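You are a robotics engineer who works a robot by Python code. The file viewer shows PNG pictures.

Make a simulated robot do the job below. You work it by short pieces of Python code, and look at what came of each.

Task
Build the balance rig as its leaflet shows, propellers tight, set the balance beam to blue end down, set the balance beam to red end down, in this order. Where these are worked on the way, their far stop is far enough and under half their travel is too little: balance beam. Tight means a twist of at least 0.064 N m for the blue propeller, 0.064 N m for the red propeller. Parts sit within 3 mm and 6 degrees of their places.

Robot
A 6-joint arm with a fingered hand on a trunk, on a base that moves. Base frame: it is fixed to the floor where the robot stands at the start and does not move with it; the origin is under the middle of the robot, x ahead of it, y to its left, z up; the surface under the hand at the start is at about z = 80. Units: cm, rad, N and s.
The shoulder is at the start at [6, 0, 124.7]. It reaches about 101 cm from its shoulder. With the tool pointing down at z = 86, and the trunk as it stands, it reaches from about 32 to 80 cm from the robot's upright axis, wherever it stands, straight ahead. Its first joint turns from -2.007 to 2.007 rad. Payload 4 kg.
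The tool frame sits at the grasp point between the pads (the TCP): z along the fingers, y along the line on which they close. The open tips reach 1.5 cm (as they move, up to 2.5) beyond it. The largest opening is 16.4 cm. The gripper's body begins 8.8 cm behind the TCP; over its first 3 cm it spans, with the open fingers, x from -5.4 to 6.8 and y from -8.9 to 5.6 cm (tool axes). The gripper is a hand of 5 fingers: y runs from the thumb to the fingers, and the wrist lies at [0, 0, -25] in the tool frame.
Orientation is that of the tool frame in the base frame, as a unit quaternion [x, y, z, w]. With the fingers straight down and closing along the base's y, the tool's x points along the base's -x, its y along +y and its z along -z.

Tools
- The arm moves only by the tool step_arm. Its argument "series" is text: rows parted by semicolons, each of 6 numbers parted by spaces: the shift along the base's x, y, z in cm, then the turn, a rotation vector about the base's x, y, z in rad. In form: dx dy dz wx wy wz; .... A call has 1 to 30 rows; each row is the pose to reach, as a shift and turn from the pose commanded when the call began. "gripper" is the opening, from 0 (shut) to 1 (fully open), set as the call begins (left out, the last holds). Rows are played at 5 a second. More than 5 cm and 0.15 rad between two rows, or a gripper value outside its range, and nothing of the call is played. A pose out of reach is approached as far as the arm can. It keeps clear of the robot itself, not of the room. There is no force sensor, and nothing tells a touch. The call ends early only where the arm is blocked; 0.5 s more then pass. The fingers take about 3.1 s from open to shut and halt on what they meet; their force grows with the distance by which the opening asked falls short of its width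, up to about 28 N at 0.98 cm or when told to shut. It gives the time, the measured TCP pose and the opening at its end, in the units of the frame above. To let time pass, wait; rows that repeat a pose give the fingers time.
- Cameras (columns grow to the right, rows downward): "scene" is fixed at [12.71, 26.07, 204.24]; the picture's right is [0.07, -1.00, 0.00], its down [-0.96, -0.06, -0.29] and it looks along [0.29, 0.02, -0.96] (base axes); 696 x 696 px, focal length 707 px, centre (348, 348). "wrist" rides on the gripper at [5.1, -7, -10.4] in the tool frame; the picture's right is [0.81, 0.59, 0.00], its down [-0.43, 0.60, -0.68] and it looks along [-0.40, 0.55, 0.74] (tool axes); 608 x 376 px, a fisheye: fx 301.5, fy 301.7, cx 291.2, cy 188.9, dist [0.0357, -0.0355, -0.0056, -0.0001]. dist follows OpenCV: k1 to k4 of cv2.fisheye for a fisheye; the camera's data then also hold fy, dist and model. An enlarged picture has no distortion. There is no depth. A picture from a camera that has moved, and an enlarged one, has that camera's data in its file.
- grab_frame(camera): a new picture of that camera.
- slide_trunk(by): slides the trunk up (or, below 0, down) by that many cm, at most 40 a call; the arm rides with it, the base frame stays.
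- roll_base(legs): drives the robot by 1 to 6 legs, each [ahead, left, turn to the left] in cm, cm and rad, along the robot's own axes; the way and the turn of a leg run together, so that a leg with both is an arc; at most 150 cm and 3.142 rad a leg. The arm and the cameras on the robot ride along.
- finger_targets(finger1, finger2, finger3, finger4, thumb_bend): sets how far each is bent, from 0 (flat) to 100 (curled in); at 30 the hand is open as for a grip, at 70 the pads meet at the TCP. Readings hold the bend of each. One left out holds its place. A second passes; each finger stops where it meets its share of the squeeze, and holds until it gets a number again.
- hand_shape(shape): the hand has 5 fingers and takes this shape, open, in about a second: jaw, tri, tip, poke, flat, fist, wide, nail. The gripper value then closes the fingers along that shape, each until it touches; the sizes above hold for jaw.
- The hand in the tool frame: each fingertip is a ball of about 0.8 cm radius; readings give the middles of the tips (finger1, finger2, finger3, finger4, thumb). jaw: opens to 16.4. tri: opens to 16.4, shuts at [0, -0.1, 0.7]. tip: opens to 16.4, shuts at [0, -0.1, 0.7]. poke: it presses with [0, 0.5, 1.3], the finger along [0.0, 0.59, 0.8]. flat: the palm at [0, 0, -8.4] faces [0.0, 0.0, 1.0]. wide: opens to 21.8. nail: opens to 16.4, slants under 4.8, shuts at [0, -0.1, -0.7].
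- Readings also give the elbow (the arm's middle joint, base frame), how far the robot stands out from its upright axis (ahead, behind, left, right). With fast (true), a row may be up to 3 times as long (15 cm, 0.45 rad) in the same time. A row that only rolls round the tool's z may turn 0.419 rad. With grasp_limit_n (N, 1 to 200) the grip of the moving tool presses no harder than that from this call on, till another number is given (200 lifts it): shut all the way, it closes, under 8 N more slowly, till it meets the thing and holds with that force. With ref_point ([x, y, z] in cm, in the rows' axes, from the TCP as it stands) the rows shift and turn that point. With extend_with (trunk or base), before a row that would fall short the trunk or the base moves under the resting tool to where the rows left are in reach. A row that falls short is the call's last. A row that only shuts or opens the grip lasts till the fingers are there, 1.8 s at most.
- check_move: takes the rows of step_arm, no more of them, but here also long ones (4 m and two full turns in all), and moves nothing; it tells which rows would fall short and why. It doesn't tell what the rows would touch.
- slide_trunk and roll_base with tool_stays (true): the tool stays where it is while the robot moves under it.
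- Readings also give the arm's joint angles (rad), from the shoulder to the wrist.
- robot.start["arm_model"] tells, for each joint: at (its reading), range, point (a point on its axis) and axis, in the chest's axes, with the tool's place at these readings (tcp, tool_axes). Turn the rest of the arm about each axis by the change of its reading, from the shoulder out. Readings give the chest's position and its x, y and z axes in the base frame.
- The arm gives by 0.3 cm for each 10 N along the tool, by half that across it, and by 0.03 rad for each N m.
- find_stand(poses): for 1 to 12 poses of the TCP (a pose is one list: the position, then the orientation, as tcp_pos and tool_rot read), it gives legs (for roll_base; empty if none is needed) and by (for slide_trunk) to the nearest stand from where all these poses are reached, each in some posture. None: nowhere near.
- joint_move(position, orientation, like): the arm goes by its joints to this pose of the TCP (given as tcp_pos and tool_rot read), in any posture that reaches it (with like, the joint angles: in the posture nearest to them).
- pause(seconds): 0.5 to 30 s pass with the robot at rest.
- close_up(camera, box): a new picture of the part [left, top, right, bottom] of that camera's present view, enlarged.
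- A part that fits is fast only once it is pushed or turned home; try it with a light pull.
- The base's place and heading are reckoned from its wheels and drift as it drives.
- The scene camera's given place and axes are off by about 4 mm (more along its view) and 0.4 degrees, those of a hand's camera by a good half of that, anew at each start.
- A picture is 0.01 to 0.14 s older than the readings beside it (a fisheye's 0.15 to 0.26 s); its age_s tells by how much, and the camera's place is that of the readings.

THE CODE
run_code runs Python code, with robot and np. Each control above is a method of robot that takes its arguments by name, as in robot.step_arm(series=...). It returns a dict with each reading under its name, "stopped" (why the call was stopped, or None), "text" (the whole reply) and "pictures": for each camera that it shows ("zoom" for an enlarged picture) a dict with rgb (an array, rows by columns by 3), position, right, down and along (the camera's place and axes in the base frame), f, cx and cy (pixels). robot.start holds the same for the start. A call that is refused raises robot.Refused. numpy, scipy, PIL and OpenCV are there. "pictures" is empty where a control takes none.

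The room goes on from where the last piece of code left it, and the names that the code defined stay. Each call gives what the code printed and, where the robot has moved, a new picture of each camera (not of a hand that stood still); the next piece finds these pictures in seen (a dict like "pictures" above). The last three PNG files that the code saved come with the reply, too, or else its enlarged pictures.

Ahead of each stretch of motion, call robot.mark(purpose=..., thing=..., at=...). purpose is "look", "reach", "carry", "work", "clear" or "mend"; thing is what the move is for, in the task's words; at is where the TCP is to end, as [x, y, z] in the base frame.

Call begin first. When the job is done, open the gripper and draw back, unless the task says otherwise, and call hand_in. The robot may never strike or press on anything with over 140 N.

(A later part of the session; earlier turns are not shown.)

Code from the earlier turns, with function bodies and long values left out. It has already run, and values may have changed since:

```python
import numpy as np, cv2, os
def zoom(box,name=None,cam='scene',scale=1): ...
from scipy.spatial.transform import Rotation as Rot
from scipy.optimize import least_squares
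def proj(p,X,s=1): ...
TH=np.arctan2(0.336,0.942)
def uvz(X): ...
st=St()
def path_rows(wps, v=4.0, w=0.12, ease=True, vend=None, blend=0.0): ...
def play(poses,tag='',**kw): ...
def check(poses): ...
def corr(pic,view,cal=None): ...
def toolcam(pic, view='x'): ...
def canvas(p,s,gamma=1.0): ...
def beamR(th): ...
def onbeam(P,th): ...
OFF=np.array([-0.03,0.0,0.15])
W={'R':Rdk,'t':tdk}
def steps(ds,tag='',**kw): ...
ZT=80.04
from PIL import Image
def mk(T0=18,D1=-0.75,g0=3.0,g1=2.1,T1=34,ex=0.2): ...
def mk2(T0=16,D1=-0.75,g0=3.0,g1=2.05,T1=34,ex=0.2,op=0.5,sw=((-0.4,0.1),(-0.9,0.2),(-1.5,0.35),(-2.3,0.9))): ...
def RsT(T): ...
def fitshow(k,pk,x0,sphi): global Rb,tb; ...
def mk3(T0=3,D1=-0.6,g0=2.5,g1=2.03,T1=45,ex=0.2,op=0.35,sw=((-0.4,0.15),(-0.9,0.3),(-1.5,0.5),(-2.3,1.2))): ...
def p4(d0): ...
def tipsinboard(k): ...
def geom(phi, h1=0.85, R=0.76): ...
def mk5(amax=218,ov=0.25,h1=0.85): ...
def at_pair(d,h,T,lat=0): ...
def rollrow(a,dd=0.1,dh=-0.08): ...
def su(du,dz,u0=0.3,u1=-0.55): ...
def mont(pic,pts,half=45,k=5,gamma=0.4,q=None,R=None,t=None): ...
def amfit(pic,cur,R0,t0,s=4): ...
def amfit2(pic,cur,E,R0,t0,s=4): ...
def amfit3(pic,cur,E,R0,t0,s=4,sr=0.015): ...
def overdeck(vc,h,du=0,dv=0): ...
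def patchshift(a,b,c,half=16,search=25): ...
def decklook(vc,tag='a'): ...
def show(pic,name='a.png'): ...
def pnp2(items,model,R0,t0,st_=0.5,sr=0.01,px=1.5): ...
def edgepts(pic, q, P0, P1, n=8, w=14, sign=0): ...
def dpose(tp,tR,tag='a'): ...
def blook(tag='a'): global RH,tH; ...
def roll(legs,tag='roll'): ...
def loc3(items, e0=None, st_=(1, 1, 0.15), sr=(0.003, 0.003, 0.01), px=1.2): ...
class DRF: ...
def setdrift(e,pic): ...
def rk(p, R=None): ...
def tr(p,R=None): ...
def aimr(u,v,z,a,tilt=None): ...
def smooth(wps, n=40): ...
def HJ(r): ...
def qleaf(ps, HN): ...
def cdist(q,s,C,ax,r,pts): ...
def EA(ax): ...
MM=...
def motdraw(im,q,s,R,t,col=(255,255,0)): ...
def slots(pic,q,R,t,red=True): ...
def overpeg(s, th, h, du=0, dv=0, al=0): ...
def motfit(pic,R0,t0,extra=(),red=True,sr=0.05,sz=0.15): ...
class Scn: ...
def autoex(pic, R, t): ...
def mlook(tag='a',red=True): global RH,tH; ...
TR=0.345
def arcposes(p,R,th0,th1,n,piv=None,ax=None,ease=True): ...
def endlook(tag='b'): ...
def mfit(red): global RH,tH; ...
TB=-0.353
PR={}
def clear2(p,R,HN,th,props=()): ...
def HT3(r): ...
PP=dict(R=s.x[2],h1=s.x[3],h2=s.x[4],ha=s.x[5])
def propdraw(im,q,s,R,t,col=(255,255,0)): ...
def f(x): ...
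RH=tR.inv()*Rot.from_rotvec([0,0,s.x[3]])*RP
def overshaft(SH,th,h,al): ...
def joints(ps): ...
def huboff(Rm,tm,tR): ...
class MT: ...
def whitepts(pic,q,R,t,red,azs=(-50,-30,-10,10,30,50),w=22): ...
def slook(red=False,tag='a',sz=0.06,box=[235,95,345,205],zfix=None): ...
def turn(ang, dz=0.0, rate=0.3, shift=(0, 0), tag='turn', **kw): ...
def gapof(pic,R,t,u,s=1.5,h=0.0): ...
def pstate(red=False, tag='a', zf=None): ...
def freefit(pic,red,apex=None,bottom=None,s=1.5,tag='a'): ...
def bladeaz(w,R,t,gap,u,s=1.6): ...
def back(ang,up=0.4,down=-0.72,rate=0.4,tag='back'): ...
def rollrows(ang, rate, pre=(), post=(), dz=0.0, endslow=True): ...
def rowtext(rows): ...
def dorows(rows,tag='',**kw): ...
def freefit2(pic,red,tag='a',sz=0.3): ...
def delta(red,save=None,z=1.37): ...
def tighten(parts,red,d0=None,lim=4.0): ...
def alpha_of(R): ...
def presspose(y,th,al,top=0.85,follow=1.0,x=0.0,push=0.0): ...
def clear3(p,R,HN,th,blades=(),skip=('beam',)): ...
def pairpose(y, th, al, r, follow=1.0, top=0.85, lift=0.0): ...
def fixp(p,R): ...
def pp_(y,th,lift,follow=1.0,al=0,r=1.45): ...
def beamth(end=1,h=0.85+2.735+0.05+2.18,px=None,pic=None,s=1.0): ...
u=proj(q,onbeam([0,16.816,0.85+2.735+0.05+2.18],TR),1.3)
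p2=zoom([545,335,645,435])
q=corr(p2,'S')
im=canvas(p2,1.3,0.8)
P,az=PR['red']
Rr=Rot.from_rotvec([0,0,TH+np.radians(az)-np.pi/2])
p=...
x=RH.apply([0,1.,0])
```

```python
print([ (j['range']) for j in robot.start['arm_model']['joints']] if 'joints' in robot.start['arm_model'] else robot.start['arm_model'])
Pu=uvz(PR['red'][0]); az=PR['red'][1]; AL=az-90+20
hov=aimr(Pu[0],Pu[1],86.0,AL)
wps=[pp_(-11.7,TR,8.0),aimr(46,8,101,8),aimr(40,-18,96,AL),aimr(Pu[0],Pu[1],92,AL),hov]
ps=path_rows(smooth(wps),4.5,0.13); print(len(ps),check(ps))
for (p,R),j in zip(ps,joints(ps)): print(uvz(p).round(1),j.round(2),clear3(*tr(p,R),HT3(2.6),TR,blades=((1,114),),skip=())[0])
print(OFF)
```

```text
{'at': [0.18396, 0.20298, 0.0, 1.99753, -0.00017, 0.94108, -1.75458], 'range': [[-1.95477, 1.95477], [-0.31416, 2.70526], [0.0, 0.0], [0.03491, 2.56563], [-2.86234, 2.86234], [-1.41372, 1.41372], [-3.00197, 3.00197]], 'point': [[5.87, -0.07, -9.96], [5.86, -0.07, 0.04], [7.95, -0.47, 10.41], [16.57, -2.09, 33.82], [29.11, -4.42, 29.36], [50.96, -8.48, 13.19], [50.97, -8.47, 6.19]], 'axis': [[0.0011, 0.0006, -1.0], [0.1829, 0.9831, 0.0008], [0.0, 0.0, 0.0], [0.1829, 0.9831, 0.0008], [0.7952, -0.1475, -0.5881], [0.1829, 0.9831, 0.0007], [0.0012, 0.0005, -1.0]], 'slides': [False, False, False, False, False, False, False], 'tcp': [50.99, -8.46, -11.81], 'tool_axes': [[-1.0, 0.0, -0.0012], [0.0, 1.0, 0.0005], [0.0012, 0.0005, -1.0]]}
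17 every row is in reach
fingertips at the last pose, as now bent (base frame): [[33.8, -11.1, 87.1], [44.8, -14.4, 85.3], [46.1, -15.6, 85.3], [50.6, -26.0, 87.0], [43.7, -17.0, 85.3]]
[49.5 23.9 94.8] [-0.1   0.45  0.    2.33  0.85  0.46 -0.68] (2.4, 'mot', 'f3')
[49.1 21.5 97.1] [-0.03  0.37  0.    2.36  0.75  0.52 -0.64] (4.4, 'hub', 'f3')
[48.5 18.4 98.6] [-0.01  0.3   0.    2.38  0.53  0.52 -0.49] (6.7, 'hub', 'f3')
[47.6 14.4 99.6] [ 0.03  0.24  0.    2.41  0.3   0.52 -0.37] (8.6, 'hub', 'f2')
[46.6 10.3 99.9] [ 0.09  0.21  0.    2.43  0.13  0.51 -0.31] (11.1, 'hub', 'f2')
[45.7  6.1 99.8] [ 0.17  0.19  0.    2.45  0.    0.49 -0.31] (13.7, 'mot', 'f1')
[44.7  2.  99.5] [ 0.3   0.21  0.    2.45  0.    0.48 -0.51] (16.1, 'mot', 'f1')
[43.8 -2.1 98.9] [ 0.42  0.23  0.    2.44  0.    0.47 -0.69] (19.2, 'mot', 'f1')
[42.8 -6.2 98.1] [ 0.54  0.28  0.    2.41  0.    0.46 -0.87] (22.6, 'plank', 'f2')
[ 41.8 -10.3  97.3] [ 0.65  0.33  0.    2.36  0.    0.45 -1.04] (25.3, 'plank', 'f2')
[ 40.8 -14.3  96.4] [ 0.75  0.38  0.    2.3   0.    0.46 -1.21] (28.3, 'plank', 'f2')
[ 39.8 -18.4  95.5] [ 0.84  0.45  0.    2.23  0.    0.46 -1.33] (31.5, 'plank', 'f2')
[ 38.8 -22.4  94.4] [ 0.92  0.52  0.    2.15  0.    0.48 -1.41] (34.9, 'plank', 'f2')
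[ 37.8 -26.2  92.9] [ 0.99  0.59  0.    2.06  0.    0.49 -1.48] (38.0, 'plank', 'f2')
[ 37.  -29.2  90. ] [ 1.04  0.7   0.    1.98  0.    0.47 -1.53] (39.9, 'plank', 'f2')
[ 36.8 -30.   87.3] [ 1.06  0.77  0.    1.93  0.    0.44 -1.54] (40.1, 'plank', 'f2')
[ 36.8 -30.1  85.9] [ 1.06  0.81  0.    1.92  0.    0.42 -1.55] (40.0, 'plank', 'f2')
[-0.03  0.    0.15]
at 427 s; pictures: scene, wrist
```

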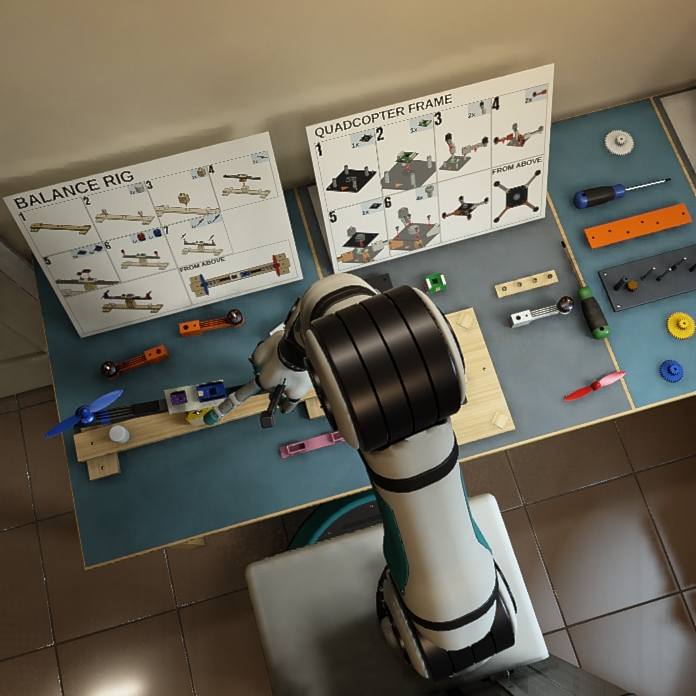

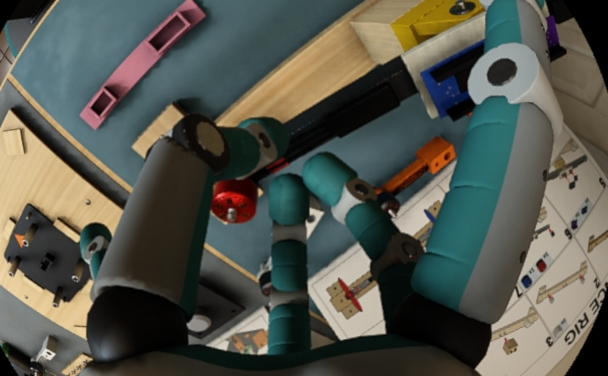

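```python
wps=[pp_(-11.7,TR,8.5),aimr(47,8,100,8),aimr(41,-18,96,AL-4),aimr(Pu[0],Pu[1],92,AL),hov]
ps=path_rows(smooth(wps),4.5,0.13)
robot.mark(purpose='reach',thing='red propeller',at=[float(x) for x in aimr(Pu[0],Pu[1],81.9,AL)[0]])
r=play(ps+[ps[-1]],'hover',gripper=0.22)
w=zoom([170,20,430,230],cam='wrist'); q=toolcam(w); tpt,tRt=tr(np.array(st.last['tcp_pos']),Rot.from_quat(st.last['tool_rot']))
Rp=tRt.inv()*Rr; tpp=tRt.inv().apply(np.r_[P[:2],ZT]-tpt); print(tpp,Rp.apply([0,1.,0]))
im=canvas(w,1.6,0.7); propdraw(im,q,1.6,Rp,tpp,(0,255,0)); Image.fromarray(im).save('a.png')
```

```text
hover t 431.4 stopped None uvz [ 36.797 -29.921  86.11 ] err(uvz) [0.037 0.179 0.26 ] rot err [-0.007  0.004  0.008] open 3.53
[-0.096 -0.104  6.071] [ 0.937  0.35  -0.007]
at 431 s; pictures: scene, wrist, a.png
```

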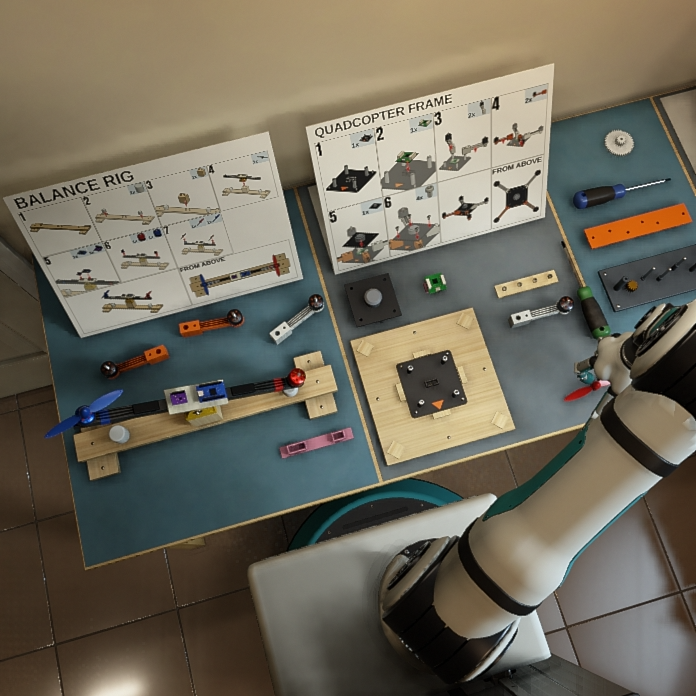

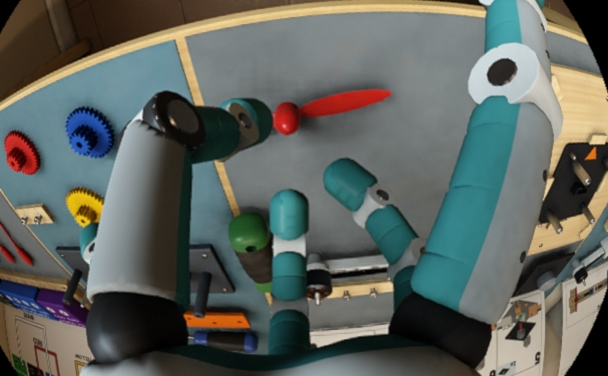

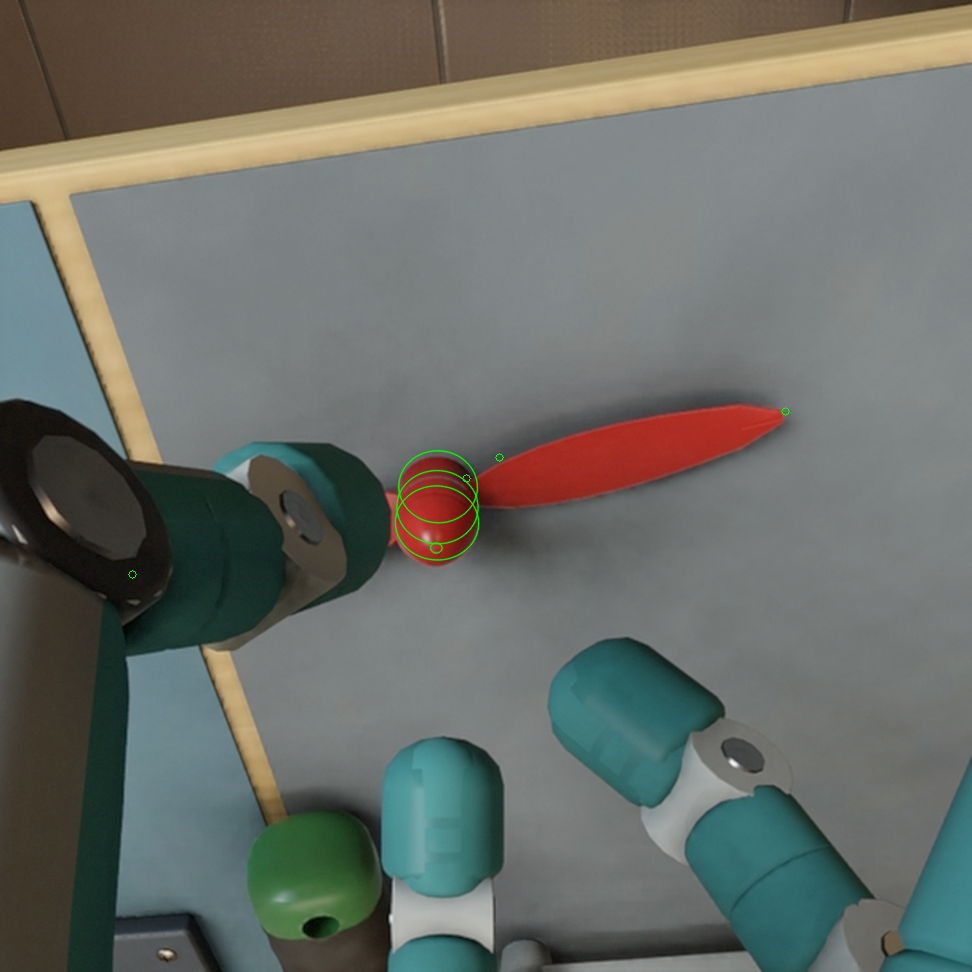

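```python
def hubfit(pic,R,t,red=True,sz=0.05):
    # the hub's seam and the outline of the cylinder and dome
    q=toolcam(pic); g=cv2.GaussianBlur(pic['rgb'].astype(np.float32),(0,0),1.0)[...,1 if red else 0]; ax=R.apply([0,0,1.]); toc=q['position']-t; er=toc-ax*(toc@ax); er/=np.linalg.norm(er); et=np.cross(ax,er); best=(-9,0,0)
    for a in np.arange(-0.4,0.401,0.01):
        for b in np.arange(-0.4,0.401,0.01):
            c=t+a*er+b*et+ax*PP['h1']; ang=np.radians(np.arange(-50,51,4)); P=c+PP['R']*(np.outer(np.cos(ang),er)+np.outer(np.sin(ang),et)); uv=proj(q,P).astype(np.float32)
            f=lambda dy:cv2.remap(g,uv[None,:,0],uv[None,:,1]+dy,cv2.INTER_LINEAR)[0]; s=np.mean(np.clip(f(0)-np.maximum(f(-4.0),f(4.0)),-5,25))
            if s>best[0]: best=(s,a,b)
    t=t+best[1]*er+best[2]*et; print('hub',t,'score',best[0]); return t
pic=zoom([250,80,325,155],cam='wrist'); q=toolcam(pic); th_=hubfit(pic,Rp,tpp)
im=canvas(pic,1.4,0.6); propdraw(im,q,1.4,Rp,th_,(0,255,0)); Image.fromarray(im).save('a.png')
```

```text
hub [-0.189  0.014  6.071] score 17.32502
at 431 s; pictures: a.png
```

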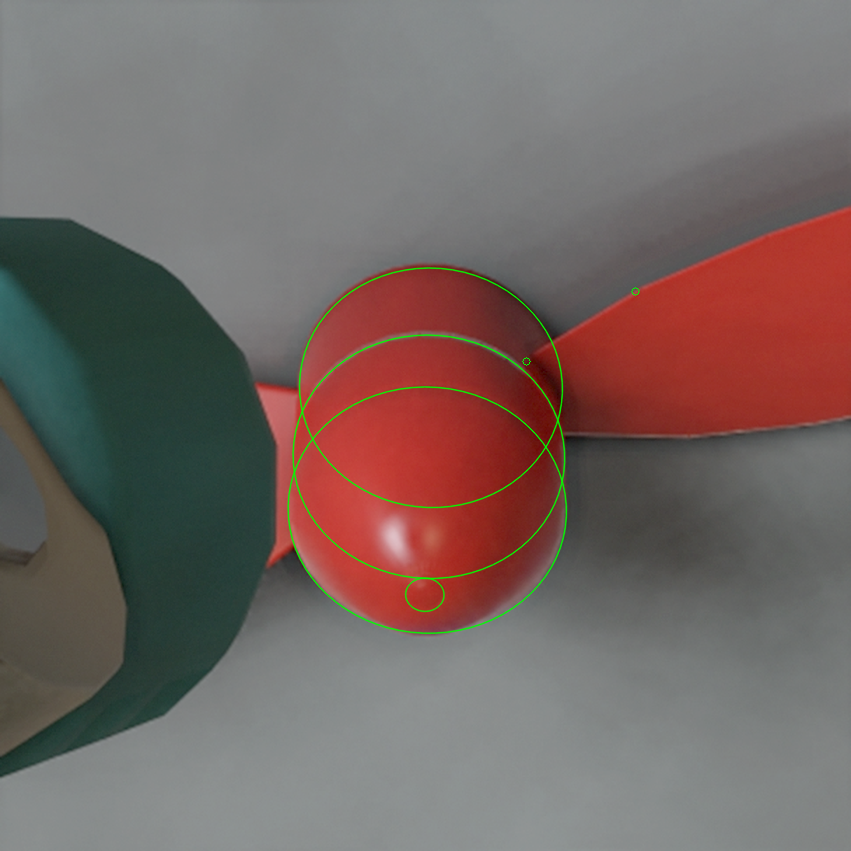

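```python
tR=Rot.from_quat(st.last['tool_rot']); d=tR.apply(np.array([-0.165,-0.02,6.0])-[0,0.03,1.8]); print(uvz(d))
tgt=st.p+np.r_[d[:2],81.68-st.p[2]]; p0=st.p.copy()
r=play([(np.r_[tgt[:2],p0[2]+(tgt[2]-p0[2])*a],st.R) for a in(0.2,0.5,0.78,0.94,1,1)],'down')
pic=zoom([245,115,335,205],cam='wrist'); q=toolcam(pic); th_=hubfit(pic,Rp,np.array([0,0.03,1.82]))
im=canvas(pic,1.4,0.6); propdraw(im,q,1.4,Rp,th_,(0,255,0)); Image.fromarray(im).save('a.png'); print(r['fingertips'])
```

```text
[ 0.02  -0.2   -4.199]
down t 432.8 stopped None uvz [ 36.8   -30.209  81.96 ] err(uvz) [0.021 0.091 0.28 ] rot err [-0.006  0.005  0.008] open 3.53
hub [-0.004  0.102  1.82 ] score 13.5963745
[[11.27, -3.74, -1.09], [1.47, 2.1, 0.64], [-1.51, 2.16, 0.6], [-11.16, -3.57, -1.03], [-0.03, -2.65, 0.78]]
at 433 s; pictures: scene, wrist, a.png
```

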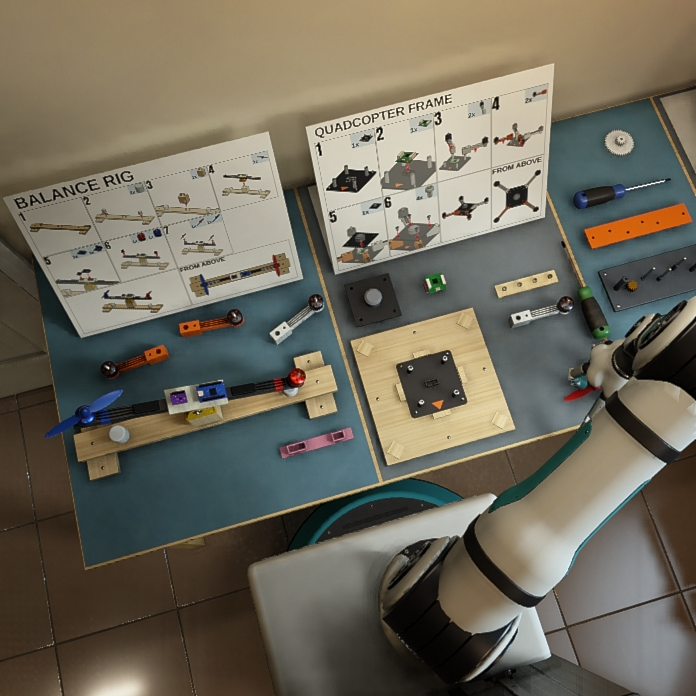

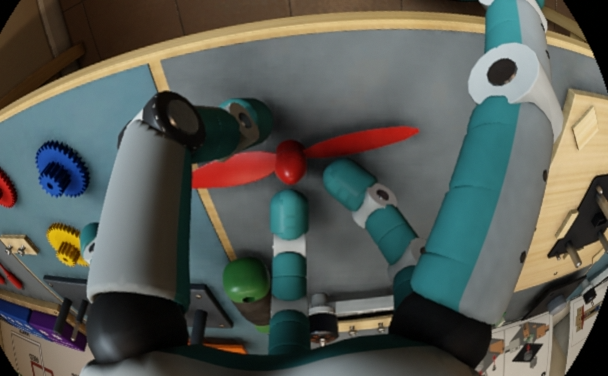

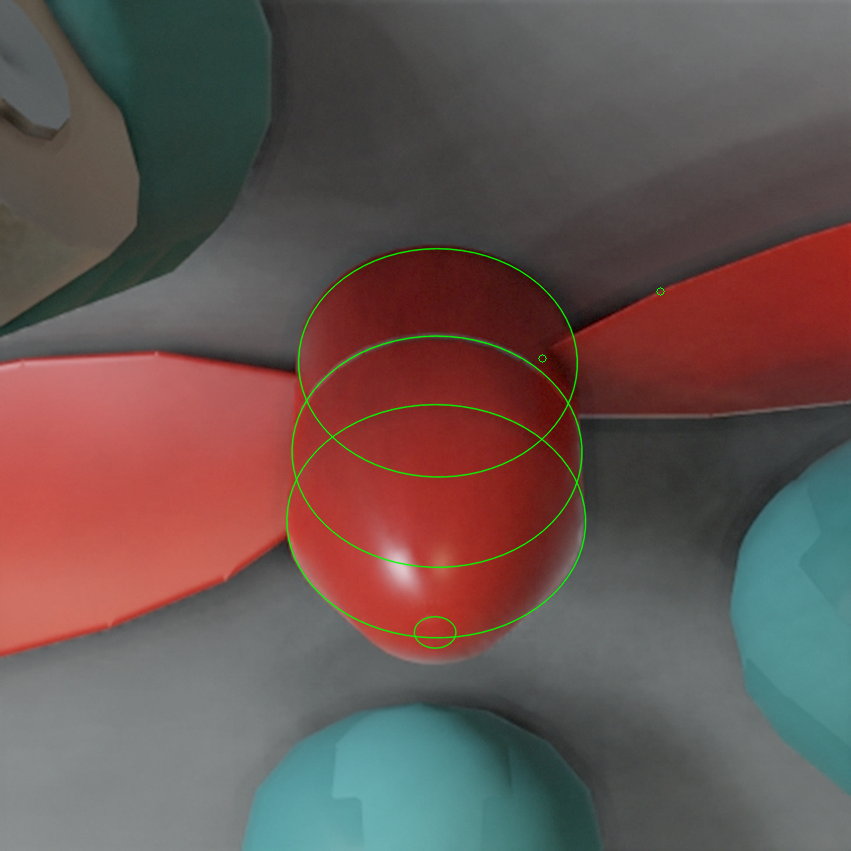

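```python
r=play([(st.p,st.R)]*2,'close',gripper=0.0,grasp_limit_n=14); print(r['fingertips'])
pic=zoom([245,115,335,205],cam='wrist'); q=toolcam(pic); th_=hubfit(pic,Rp,np.array([0,0.03,1.82]))
im=canvas(pic,1.4,0.6); propdraw(im,q,1.4,Rp,th_,(0,255,0)); Image.fromarray(im).save('a.png')
w=zoom([180,40,430,230],cam='wrist'); im=canvas(w,1.6,0.7); propdraw(im,toolcam(w),1.6,Rp,th_,(0,255,0)); Image.fromarray(im).save('b.png')
```

```text
close t 434.5 stopped None uvz [ 36.813 -30.203  81.98 ] err(uvz) [0.034 0.097 0.3  ] rot err [-0.006  0.005  0.008] open 1.01
[[10.63, -3.53, -0.61], [0.74, 1.15, 0.71], [-0.77, 1.11, 0.56], [-10.64, -3.4, -0.51], [-0.02, -1.16, 0.59]]
hub [-0.1   0.03  1.82] score 2.8695395
at 434 s; pictures: scene, wrist, a.png, b.png
```

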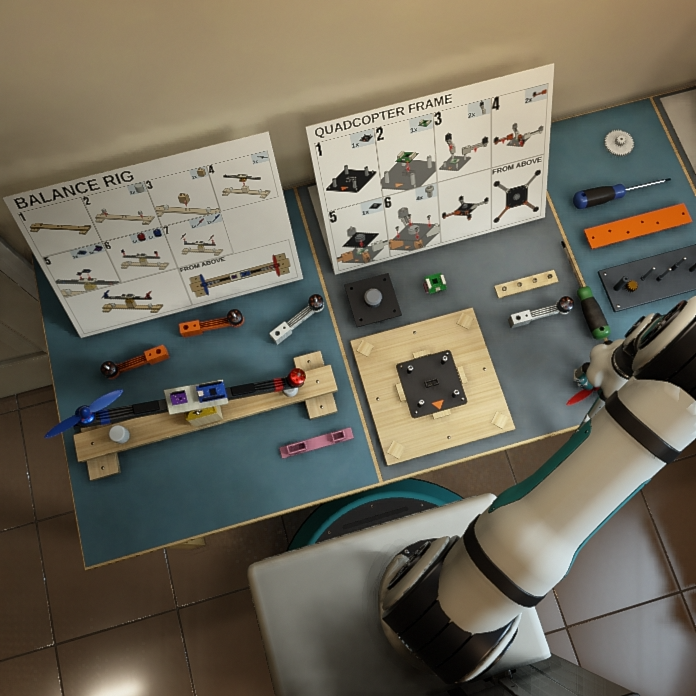

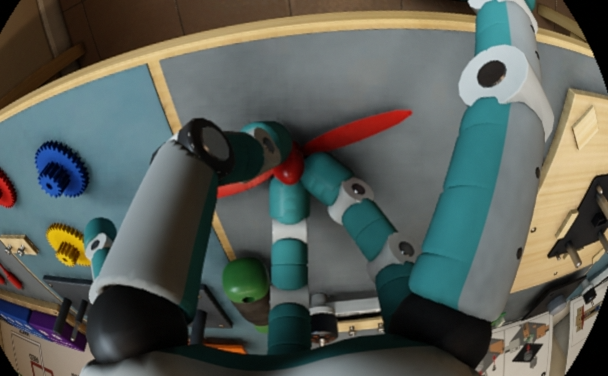

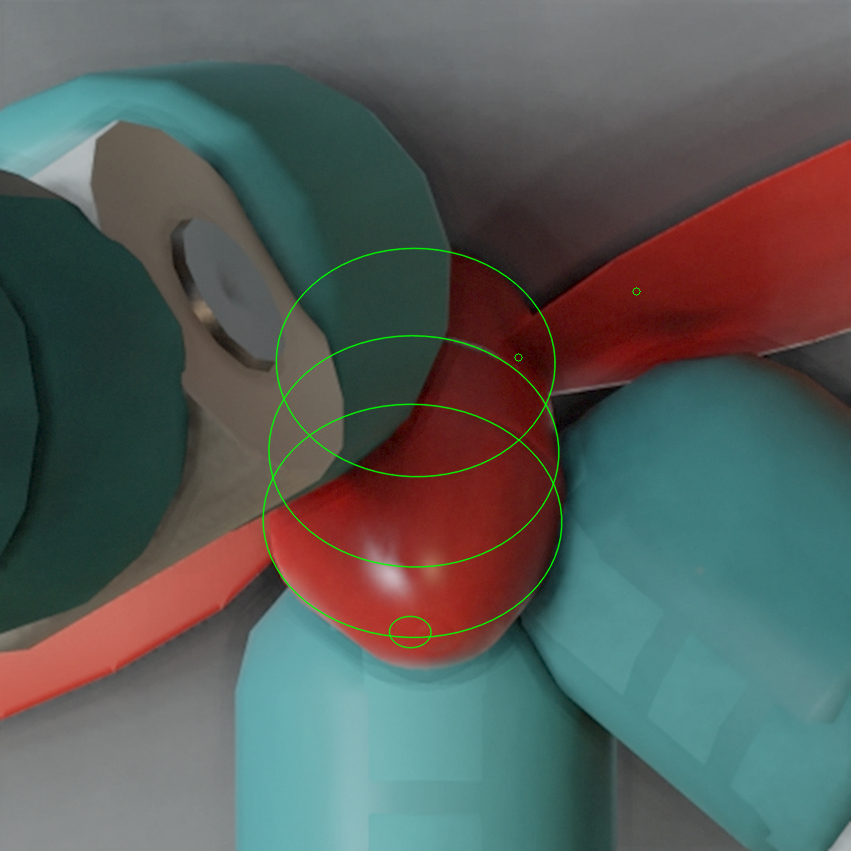

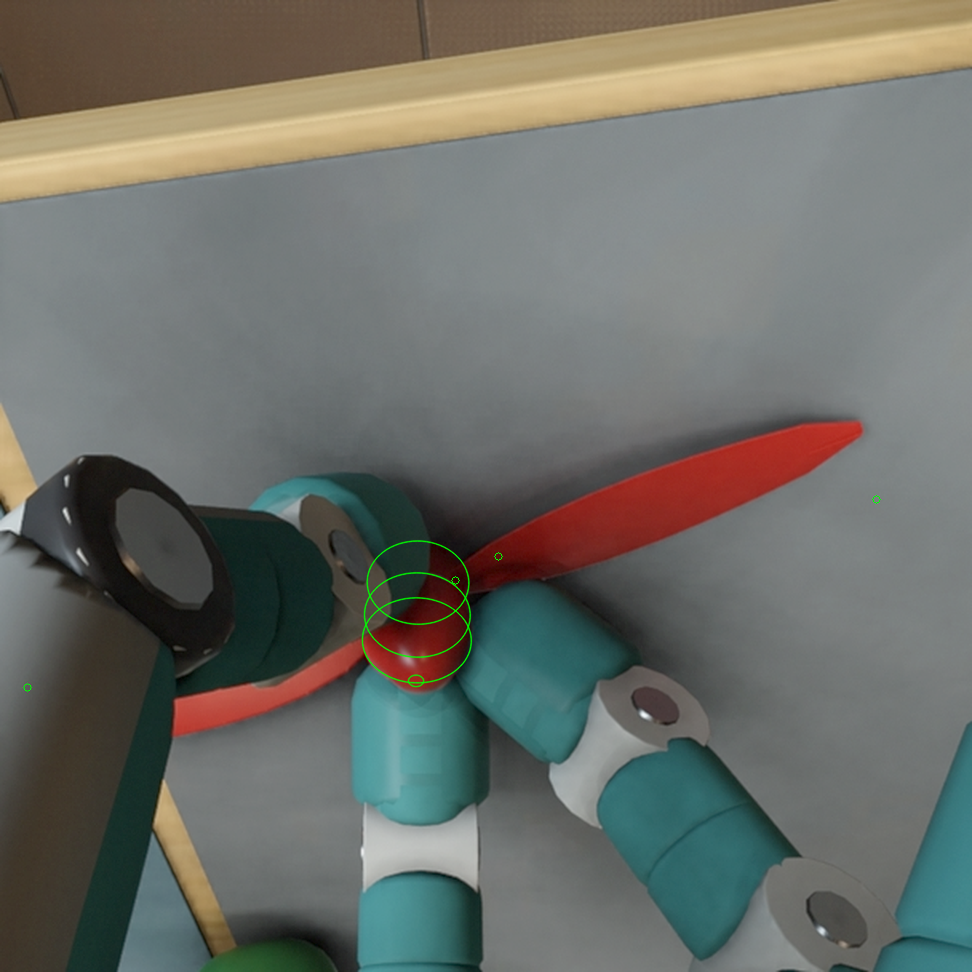

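```python
MTB=(MT.C.copy(),MT.R); WB=W['R']
print('blue MT vs model',uvz(MT.C-rk(onbeam([0,16.816,0.85],TB))), (W['R']*beamR(TB).inv()).as_rotvec())
ps_=zoom([277,358,317,398]); qs=corr(ps_,'S'); Cr=onbeam([0,-16.816,0.85],TR); res=[]
for ph in np.arange(0,60,4.0):
    Rm=beamR(TR)*Rot.from_rotvec([0,0,np.radians(ph)]); d=slots(ps_,qs,Rm,Cr,True)
    if d: res.append((len(d),-np.mean([np.linalg.norm(proj(qs,Rm.apply(MM[k])+Cr)-u) for k,u in d.items()]),ph,d))
res.sort(key=lambda x:x[:2]); n_,e_,ph,d=res[-1]; print(n_,e_,ph,list(d))
f=lambda x:np.concatenate([proj(qs,(beamR(TR)*Rot.from_rotvec([0,0,x[2]])).apply(MM[k])+onbeam([x[0],-16.816+x[1],0.85],TR))-u for k,u in d.items()])
s_=least_squares(f,[0,0,np.radians(ph)]); print(s_.x,s_.fun.round(1)); PHR=s_.x[2]
im=canvas(ps_,1.3,0.7); motdraw(im,qs,1.3,beamR(TR)*Rot.from_rotvec([0,0,PHR]),onbeam([s_.x[0],-16.816+s_.x[1],0.85],TR)); Image.fromarray(im).save('a.png')
```

```text
blue MT vs model [-0.005 -0.011  0.326] [0. 0. 0.]
5 -8.788650379450322 40.0 ['B', 'C', 'D', 'E', 'F']
[ 0.095 -0.006  0.718] [-0.3 -0.1  0.1 -0.1  0.   0.4  0.1  0.1  0.  -0.3]
at 434 s; pictures: a.png
```

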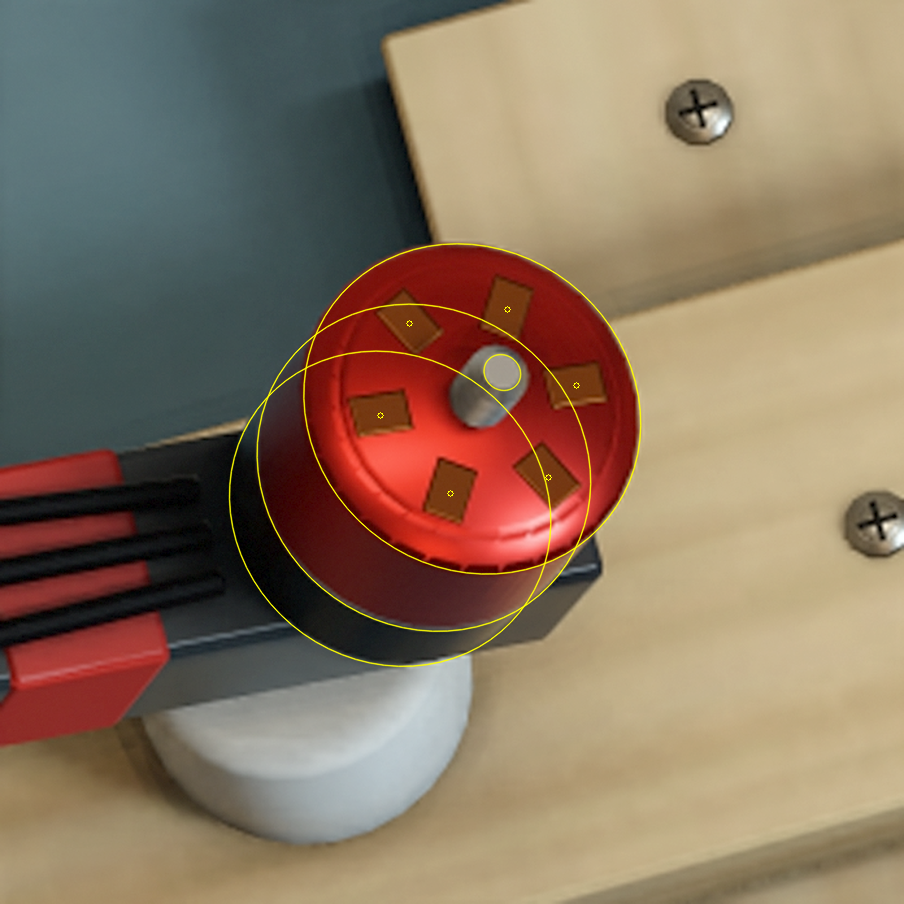

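```python
tH=np.array([-0.07,0.08,1.82]); dlt=10.0
RH=Rot.from_rotvec([0,0,np.radians(dlt-10.6)])*RH
W['R']=beamR(TR); SHR=onbeam([0.06,-16.816,0.85+3.44],TR)
MT.C=rk(onbeam([0.06,-16.816,0.85],TR))+[0,0,0.18]; MT.R=DRF.R.inv()*beamR(TR)*Rot.from_rotvec([0,0,PHR])
ALR=100.0
hovr=rk(*overshaft(SHR,TR,2.2,ALR)); up=rk(*overshaft(SHR,TR,8.0,ALR))
from scipy.spatial.transform import Slerp
mid=lambda a:Slerp([0,1],Rot.concatenate([st.R,up[1]]))(a)
wps=[(st.p+[0,0,7.0],st.R),(aimr(41,-18,96,0)[0],mid(0.3)),(aimr(48,6,101,0)[0],mid(0.85)),up,hovr]
ps=path_rows(smooth(wps),4.5,0.13); print(len(ps),check(ps))
for (p,R),j in zip(ps,joints(ps)): print(uvz(p).round(1),j.round(2),clear3(*tr(p,R),HT3(1.5),TR,blades=((1,114),),skip=())[0])
low=rk(*overshaft(SHR,TR,-0.6,ALR))
print(joints(ps+[(low[0],low[1]*Rot.from_rotvec([0,0,a])) for a in np.arange(0,5.6,0.4)])[-1])
print([clear3(*tr(low[0],low[1]*Rot.from_rotvec([0,0,a])),HT3(1.5),TR,skip=('hub','mot'))[0] for a in np.arange(0,6.3,0.4)])
```

```text
17 every row is in reach
fingertips at the last pose, as now bent (base frame): [[33.8, 26.5, 93.2], [40.2, 35.6, 94.1], [41.5, 36.2, 94.3], [52.3, 37.0, 94.4], [41.9, 34.0, 93.5]]
[ 36.8 -30.2  83.4] [ 1.05  0.87  0.    1.9  -0.    0.38 -1.54] (40.2, 'plank', 'f2')
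[ 37.1 -29.3  86.7] [ 1.04  0.78  0.    1.95 -0.    0.41 -1.52] (39.8, 'feet', 'f1')
[ 37.8 -27.3  89.8] [ 1.01  0.68  0.    2.02  0.03  0.45 -1.58] (38.4, 'plank', 'f2')
[ 38.8 -24.5  92. ] [ 0.97  0.6   0.    2.08  0.1   0.48 -1.72] (36.5, 'plank', 'f2')
[ 40.  -20.9  93.9] [ 0.92  0.53  0.    2.14  0.15  0.5  -1.81] (33.9, 'plank', 'f2')
[ 41.2 -17.1  95.4] [ 0.85  0.46  0.    2.21  0.2   0.52 -1.87] (31.2, 'plank', 'f2')
[ 42.3 -13.7  96.5] [ 0.79  0.42  0.    2.25  0.25  0.54 -1.97] (28.7, 'plank', 'f2')
[ 43.4 -10.1  97.4] [ 0.72  0.37  0.    2.29  0.3   0.57 -2.06] (26.2, 'plank', 'f2')
[44.5 -6.1 98.3] [ 0.64  0.34  0.    2.32  0.35  0.59 -2.14] (23.7, 'plank', 'f2')
[45.7 -2.2 99.1] [ 0.55  0.31  0.    2.34  0.4   0.61 -2.21] (21.3, 'mot', 'f2')
[46.7  1.4 99.7] [ 0.47  0.29  0.    2.35  0.44  0.63 -2.28] (18.5, 'mot', 'f3')
[ 47.7   4.7 100.1] [ 0.39  0.29  0.    2.35  0.48  0.65 -2.35] (15.9, 'mot', 'f3')
[ 48.8   8.8 100.4] [ 0.28  0.28  0.    2.35  0.52  0.64 -2.32] (12.9, 'hub', 'f3')
[ 49.8  13.  100. ] [ 0.18  0.3   0.    2.33  0.57  0.63 -2.34] (9.9, 'hub', 'f3')
[50.5 16.6 97.9] [ 0.09  0.38  0.    2.31  0.66  0.58 -2.4 ] (6.5, 'hub', 'f3')
[50.7 18.2 95.6] [ 0.04  0.44  0.    2.3   0.73  0.53 -2.44] (3.9, 'hub', 'f3')
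[50.7 18.7 94.3] [ 0.03  0.48  0.    2.3   0.78  0.5  -2.48] (2.5, 'hub', 'f3')
[0.005 0.559 0.    2.28  0.874 0.453 2.637]
[(2.1, 'pegs', 'f3'), (2.1, 'pegs', 'f2'), (2.1, 'pegs', 'f2'), (2.1, 'pegs', 'f2'), (2.1, 'pegs', 'f2'), (1.7, 'boards', 'f1'), (2.1, 'pegs', 'th'), (2.1, 'pegs', 'th'), (2.1, 'pegs', 'th'), (2.1, 'pegs', 'th'), (2.1, 'pegs', 'th'), (1.8, 'boards', 'f4'), (2.1, 'boards', 'f4'), (2.1, 'pegs', 'f3'), (2.1, 'pegs', 'f3'), (2.1, 'pegs', 'f3')]
at 434 s; pictures: scene, wrist
```

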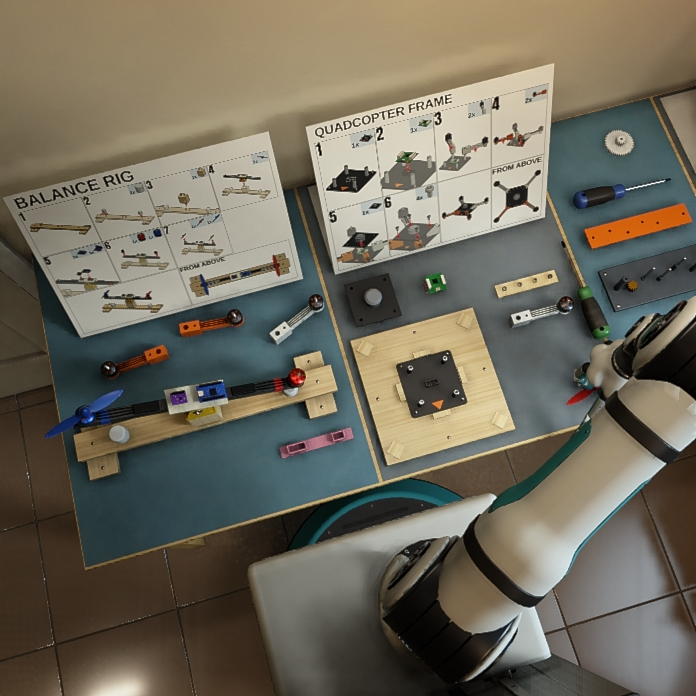

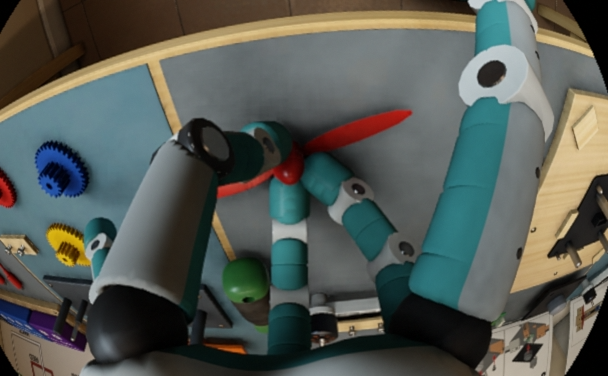

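```python
robot.mark(purpose='carry',thing='red propeller',at=[float(x) for x in low[0]])
ps=[(st.p+[0,0,0.5],st.R)]+ps+[ps[-1]]
r=play(ps,'carry'); print(r['fingertips'],r['joint angles'])
w=zoom([180,40,430,230],cam='wrist'); im=canvas(w,1.6,0.7); propdraw(im,toolcam(w),1.6,RH,tH,(0,255,0)); Image.fromarray(im).save('b.png')
o,a=slook(True,box=[235,75,345,205],sz=0.15)
```

```text
carry t 439.3 stopped None uvz [50.649 18.797 94.58 ] err(uvz) [-0.032  0.075  0.318] rot err [-0.004 -0.005  0.004] open 1.02
[[8.98, -2.88, 0.47], [0.73, 0.99, 0.67], [-0.77, 1.11, 0.56], [-8.86, -2.9, 0.48], [-0.02, -1.16, 0.59]] [0.031, 0.463, 0.0, 2.309, 0.771, 0.499, -2.482]
pred [-0.05   0.063  7.453]
motor ['A', 'B', 'F'] t [-0.093 -0.081  7.364] axis [-0.002 -0.004 -1.   ] res [-0.2 -0.3 -0.6  0.4  0.8 -0. ] sd [0.048 0.022 0.096 0.003 0.003 0.003]
motor ['A', 'B', 'F'] t [-0.134 -0.022  7.475] axis [-0.    -0.006 -1.   ] res [-0.4  0.1 -0.9  0.3  1.3  0.6  0.1  0.3 -0.9 -0.4 -0.4  0.3] sd [0.024 0.011 0.057 0.003 0.004 0.004]
HUB off [-0.089  0.115  2.216] tilt [-0.001  0.004 -0.   ]
err in beam axes [-0.032  0.178  0.274]
at 439 s; pictures: scene, wrist, b.png, a.png
```

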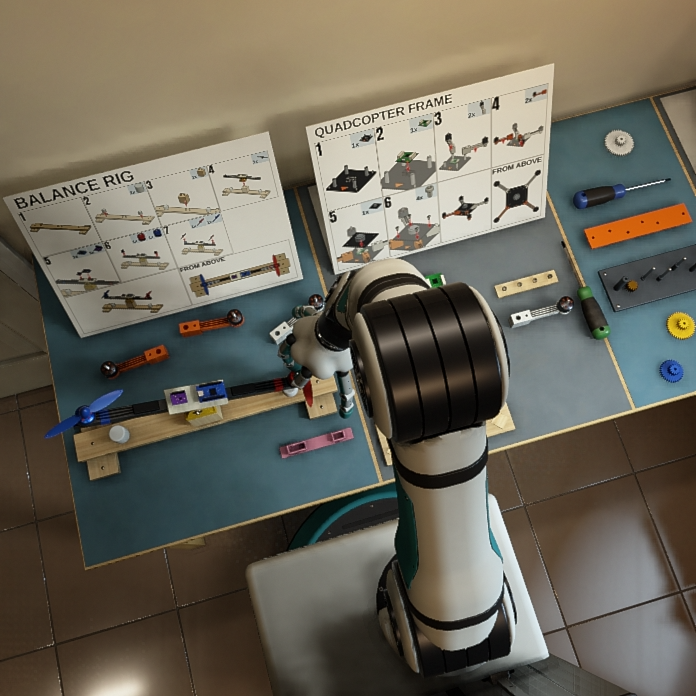

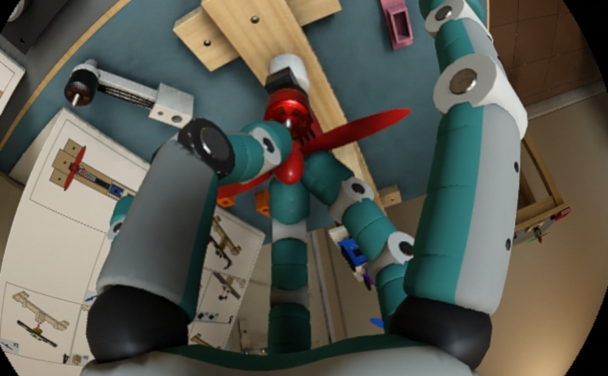

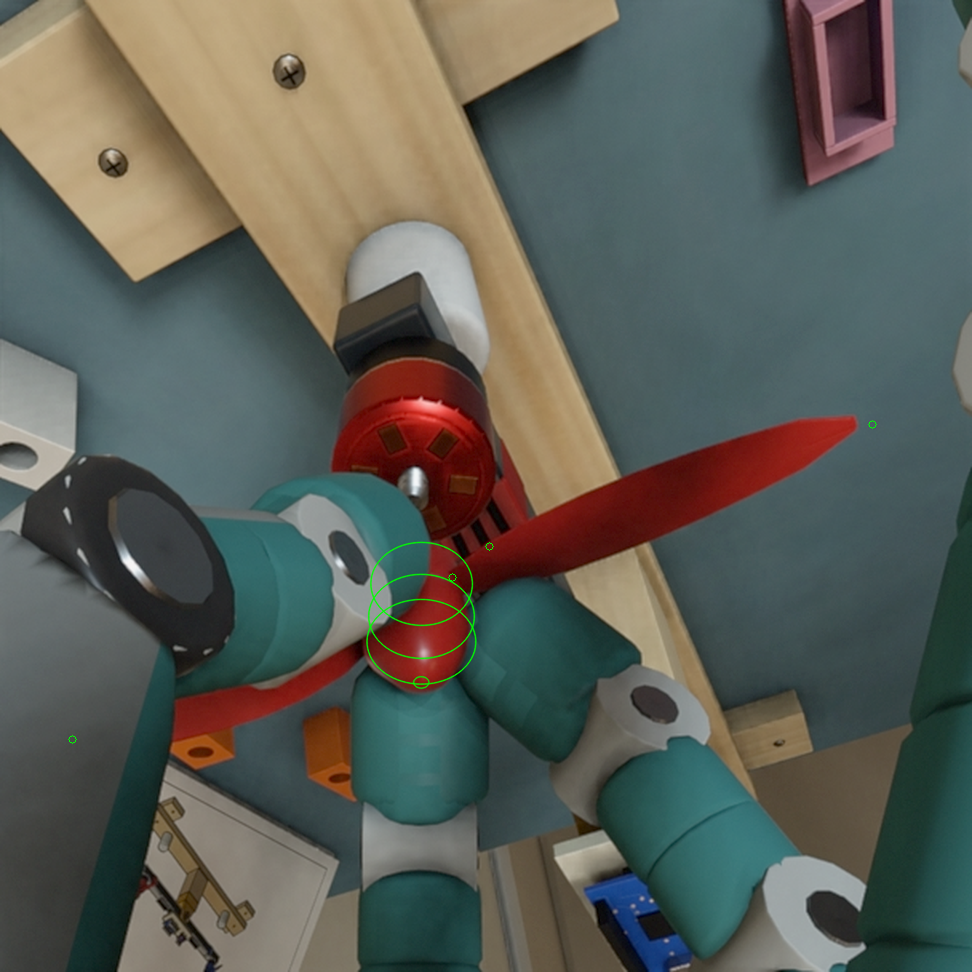

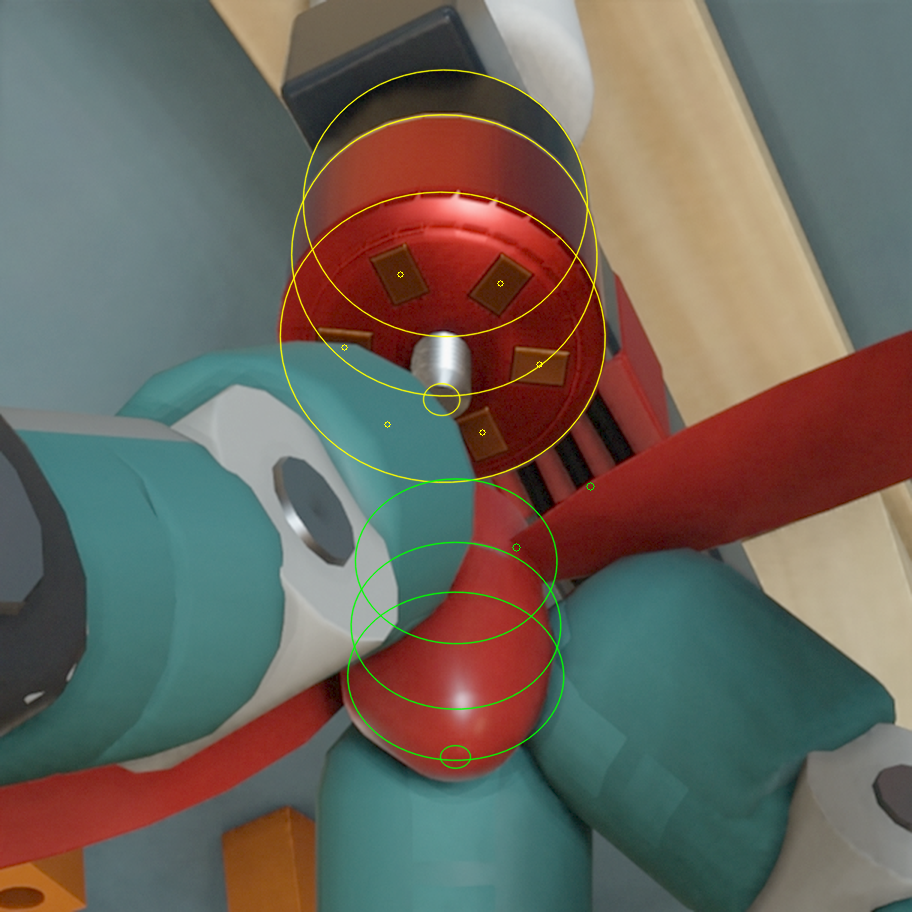

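```python
tH=np.array([-0.11,0.06,1.82]); z1=MT.last[1][2]
r=steps([[0.045,-0.10,-z] for z in(0.5,1.15,1.6,1.72,1.72)],'lower')
o,a=slook(True,sz=0.08,zfix=z1-1.72)
```

```text
lower t 440.6 stopped None uvz [50.667 19.533 92.77 ] err(uvz) [-0.058  0.324  0.16 ] rot err [-0.004 -0.005  0.004] open 1.02
pred [-0.024  0.04   5.469]
motor ['A', 'B'] t [-0.198  0.105  5.791] axis [-0.002 -0.006 -1.   ] res [-0.4 -0.7  0.4  0.7] sd [0.042 0.021 0.072 0.003 0.003 0.003]
motor ['A', 'B'] t [-0.205  0.095  5.78 ] axis [ 0.    -0.004 -1.   ] res [-0.8 -0.4 -0.   0.9  0.   0.1 -1.1 -0.1 -0.3  1.3] sd [0.02  0.01  0.042 0.003 0.003 0.004]
HUB off [-0.09  -0.034  0.522] tilt [-0.     0.003 -0.   ]
err in beam axes [-0.057  0.359  0.041]
at 441 s; pictures: scene, wrist, a.png
```

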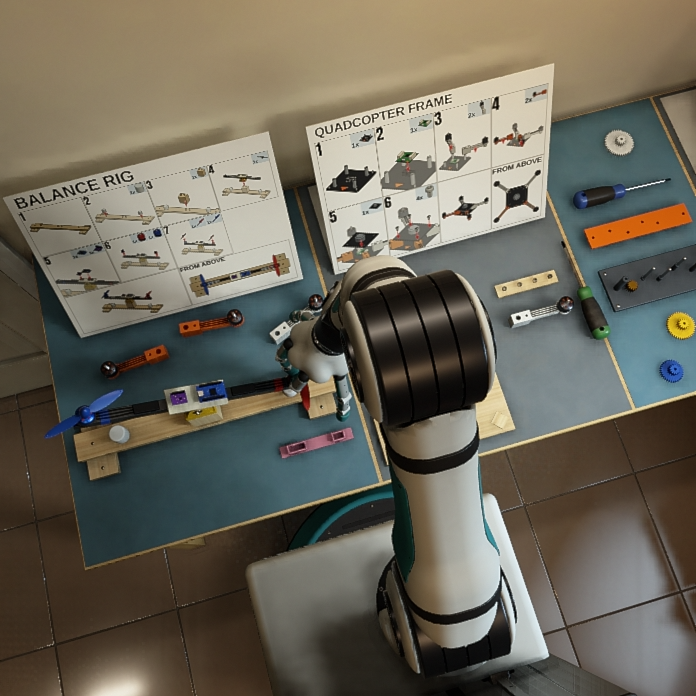

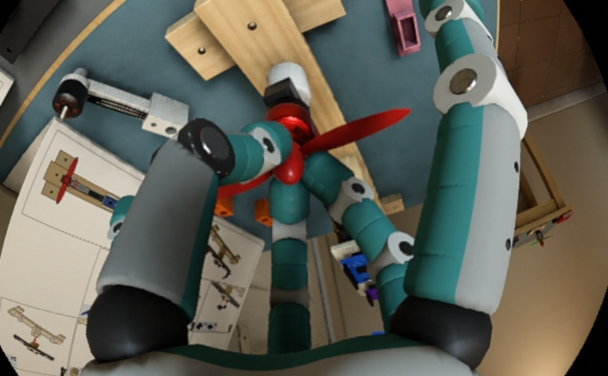

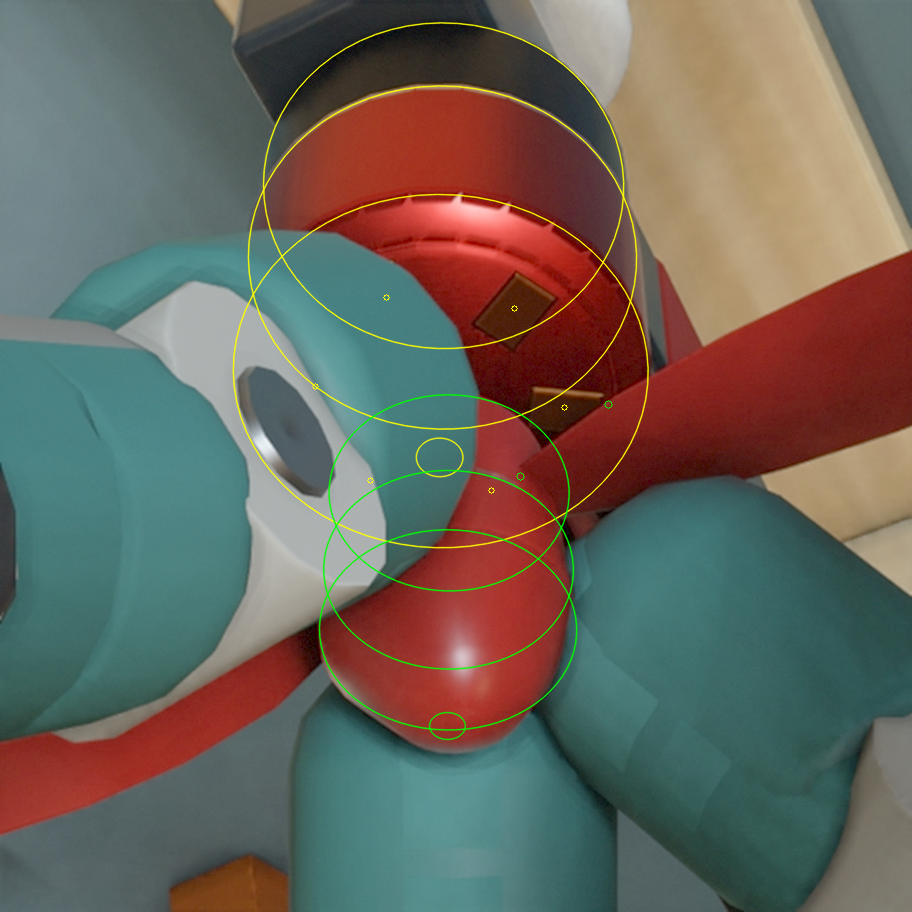

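```python
z1=MT.last[1][2]
r=steps([[0.08,0.03,-z] for z in(0.15,0.45,0.7,0.82,0.82)],'on'); print(r['fingertips'])
o,a=slook(True,sz=0.08,zfix=z1-0.82)
```

```text
on t 441.7 stopped None uvz [50.749 19.674 92.2  ] err(uvz) [-0.055  0.159  0.352] rot err [-0.002 -0.005  0.004] open 1.02
[[8.98, -2.88, 0.47], [0.87, 1.06, 0.63], [-0.77, 1.11, 0.56], [-8.86, -2.9, 0.48], [-0.02, -1.16, 0.59]]
pred [0.011 0.089 4.862]
motor [] t [0.011 0.089 4.96 ] axis [-0.001 -0.003 -1.   ] res [] sd [0.3   0.3   0.08  0.003 0.003 0.003]
motor [] t [-0.189  0.009  4.958] axis [-0.001 -0.003 -1.   ] res [-0.1  0.1] sd [0.043 0.031 0.079 0.004 0.004 0.004]
HUB off [-0.093  0.045 -0.3  ] tilt [-0.002  0.002 -0.   ]
err in beam axes [-0.055  0.268  0.277]
at 442 s; pictures: scene, wrist, a.png
```

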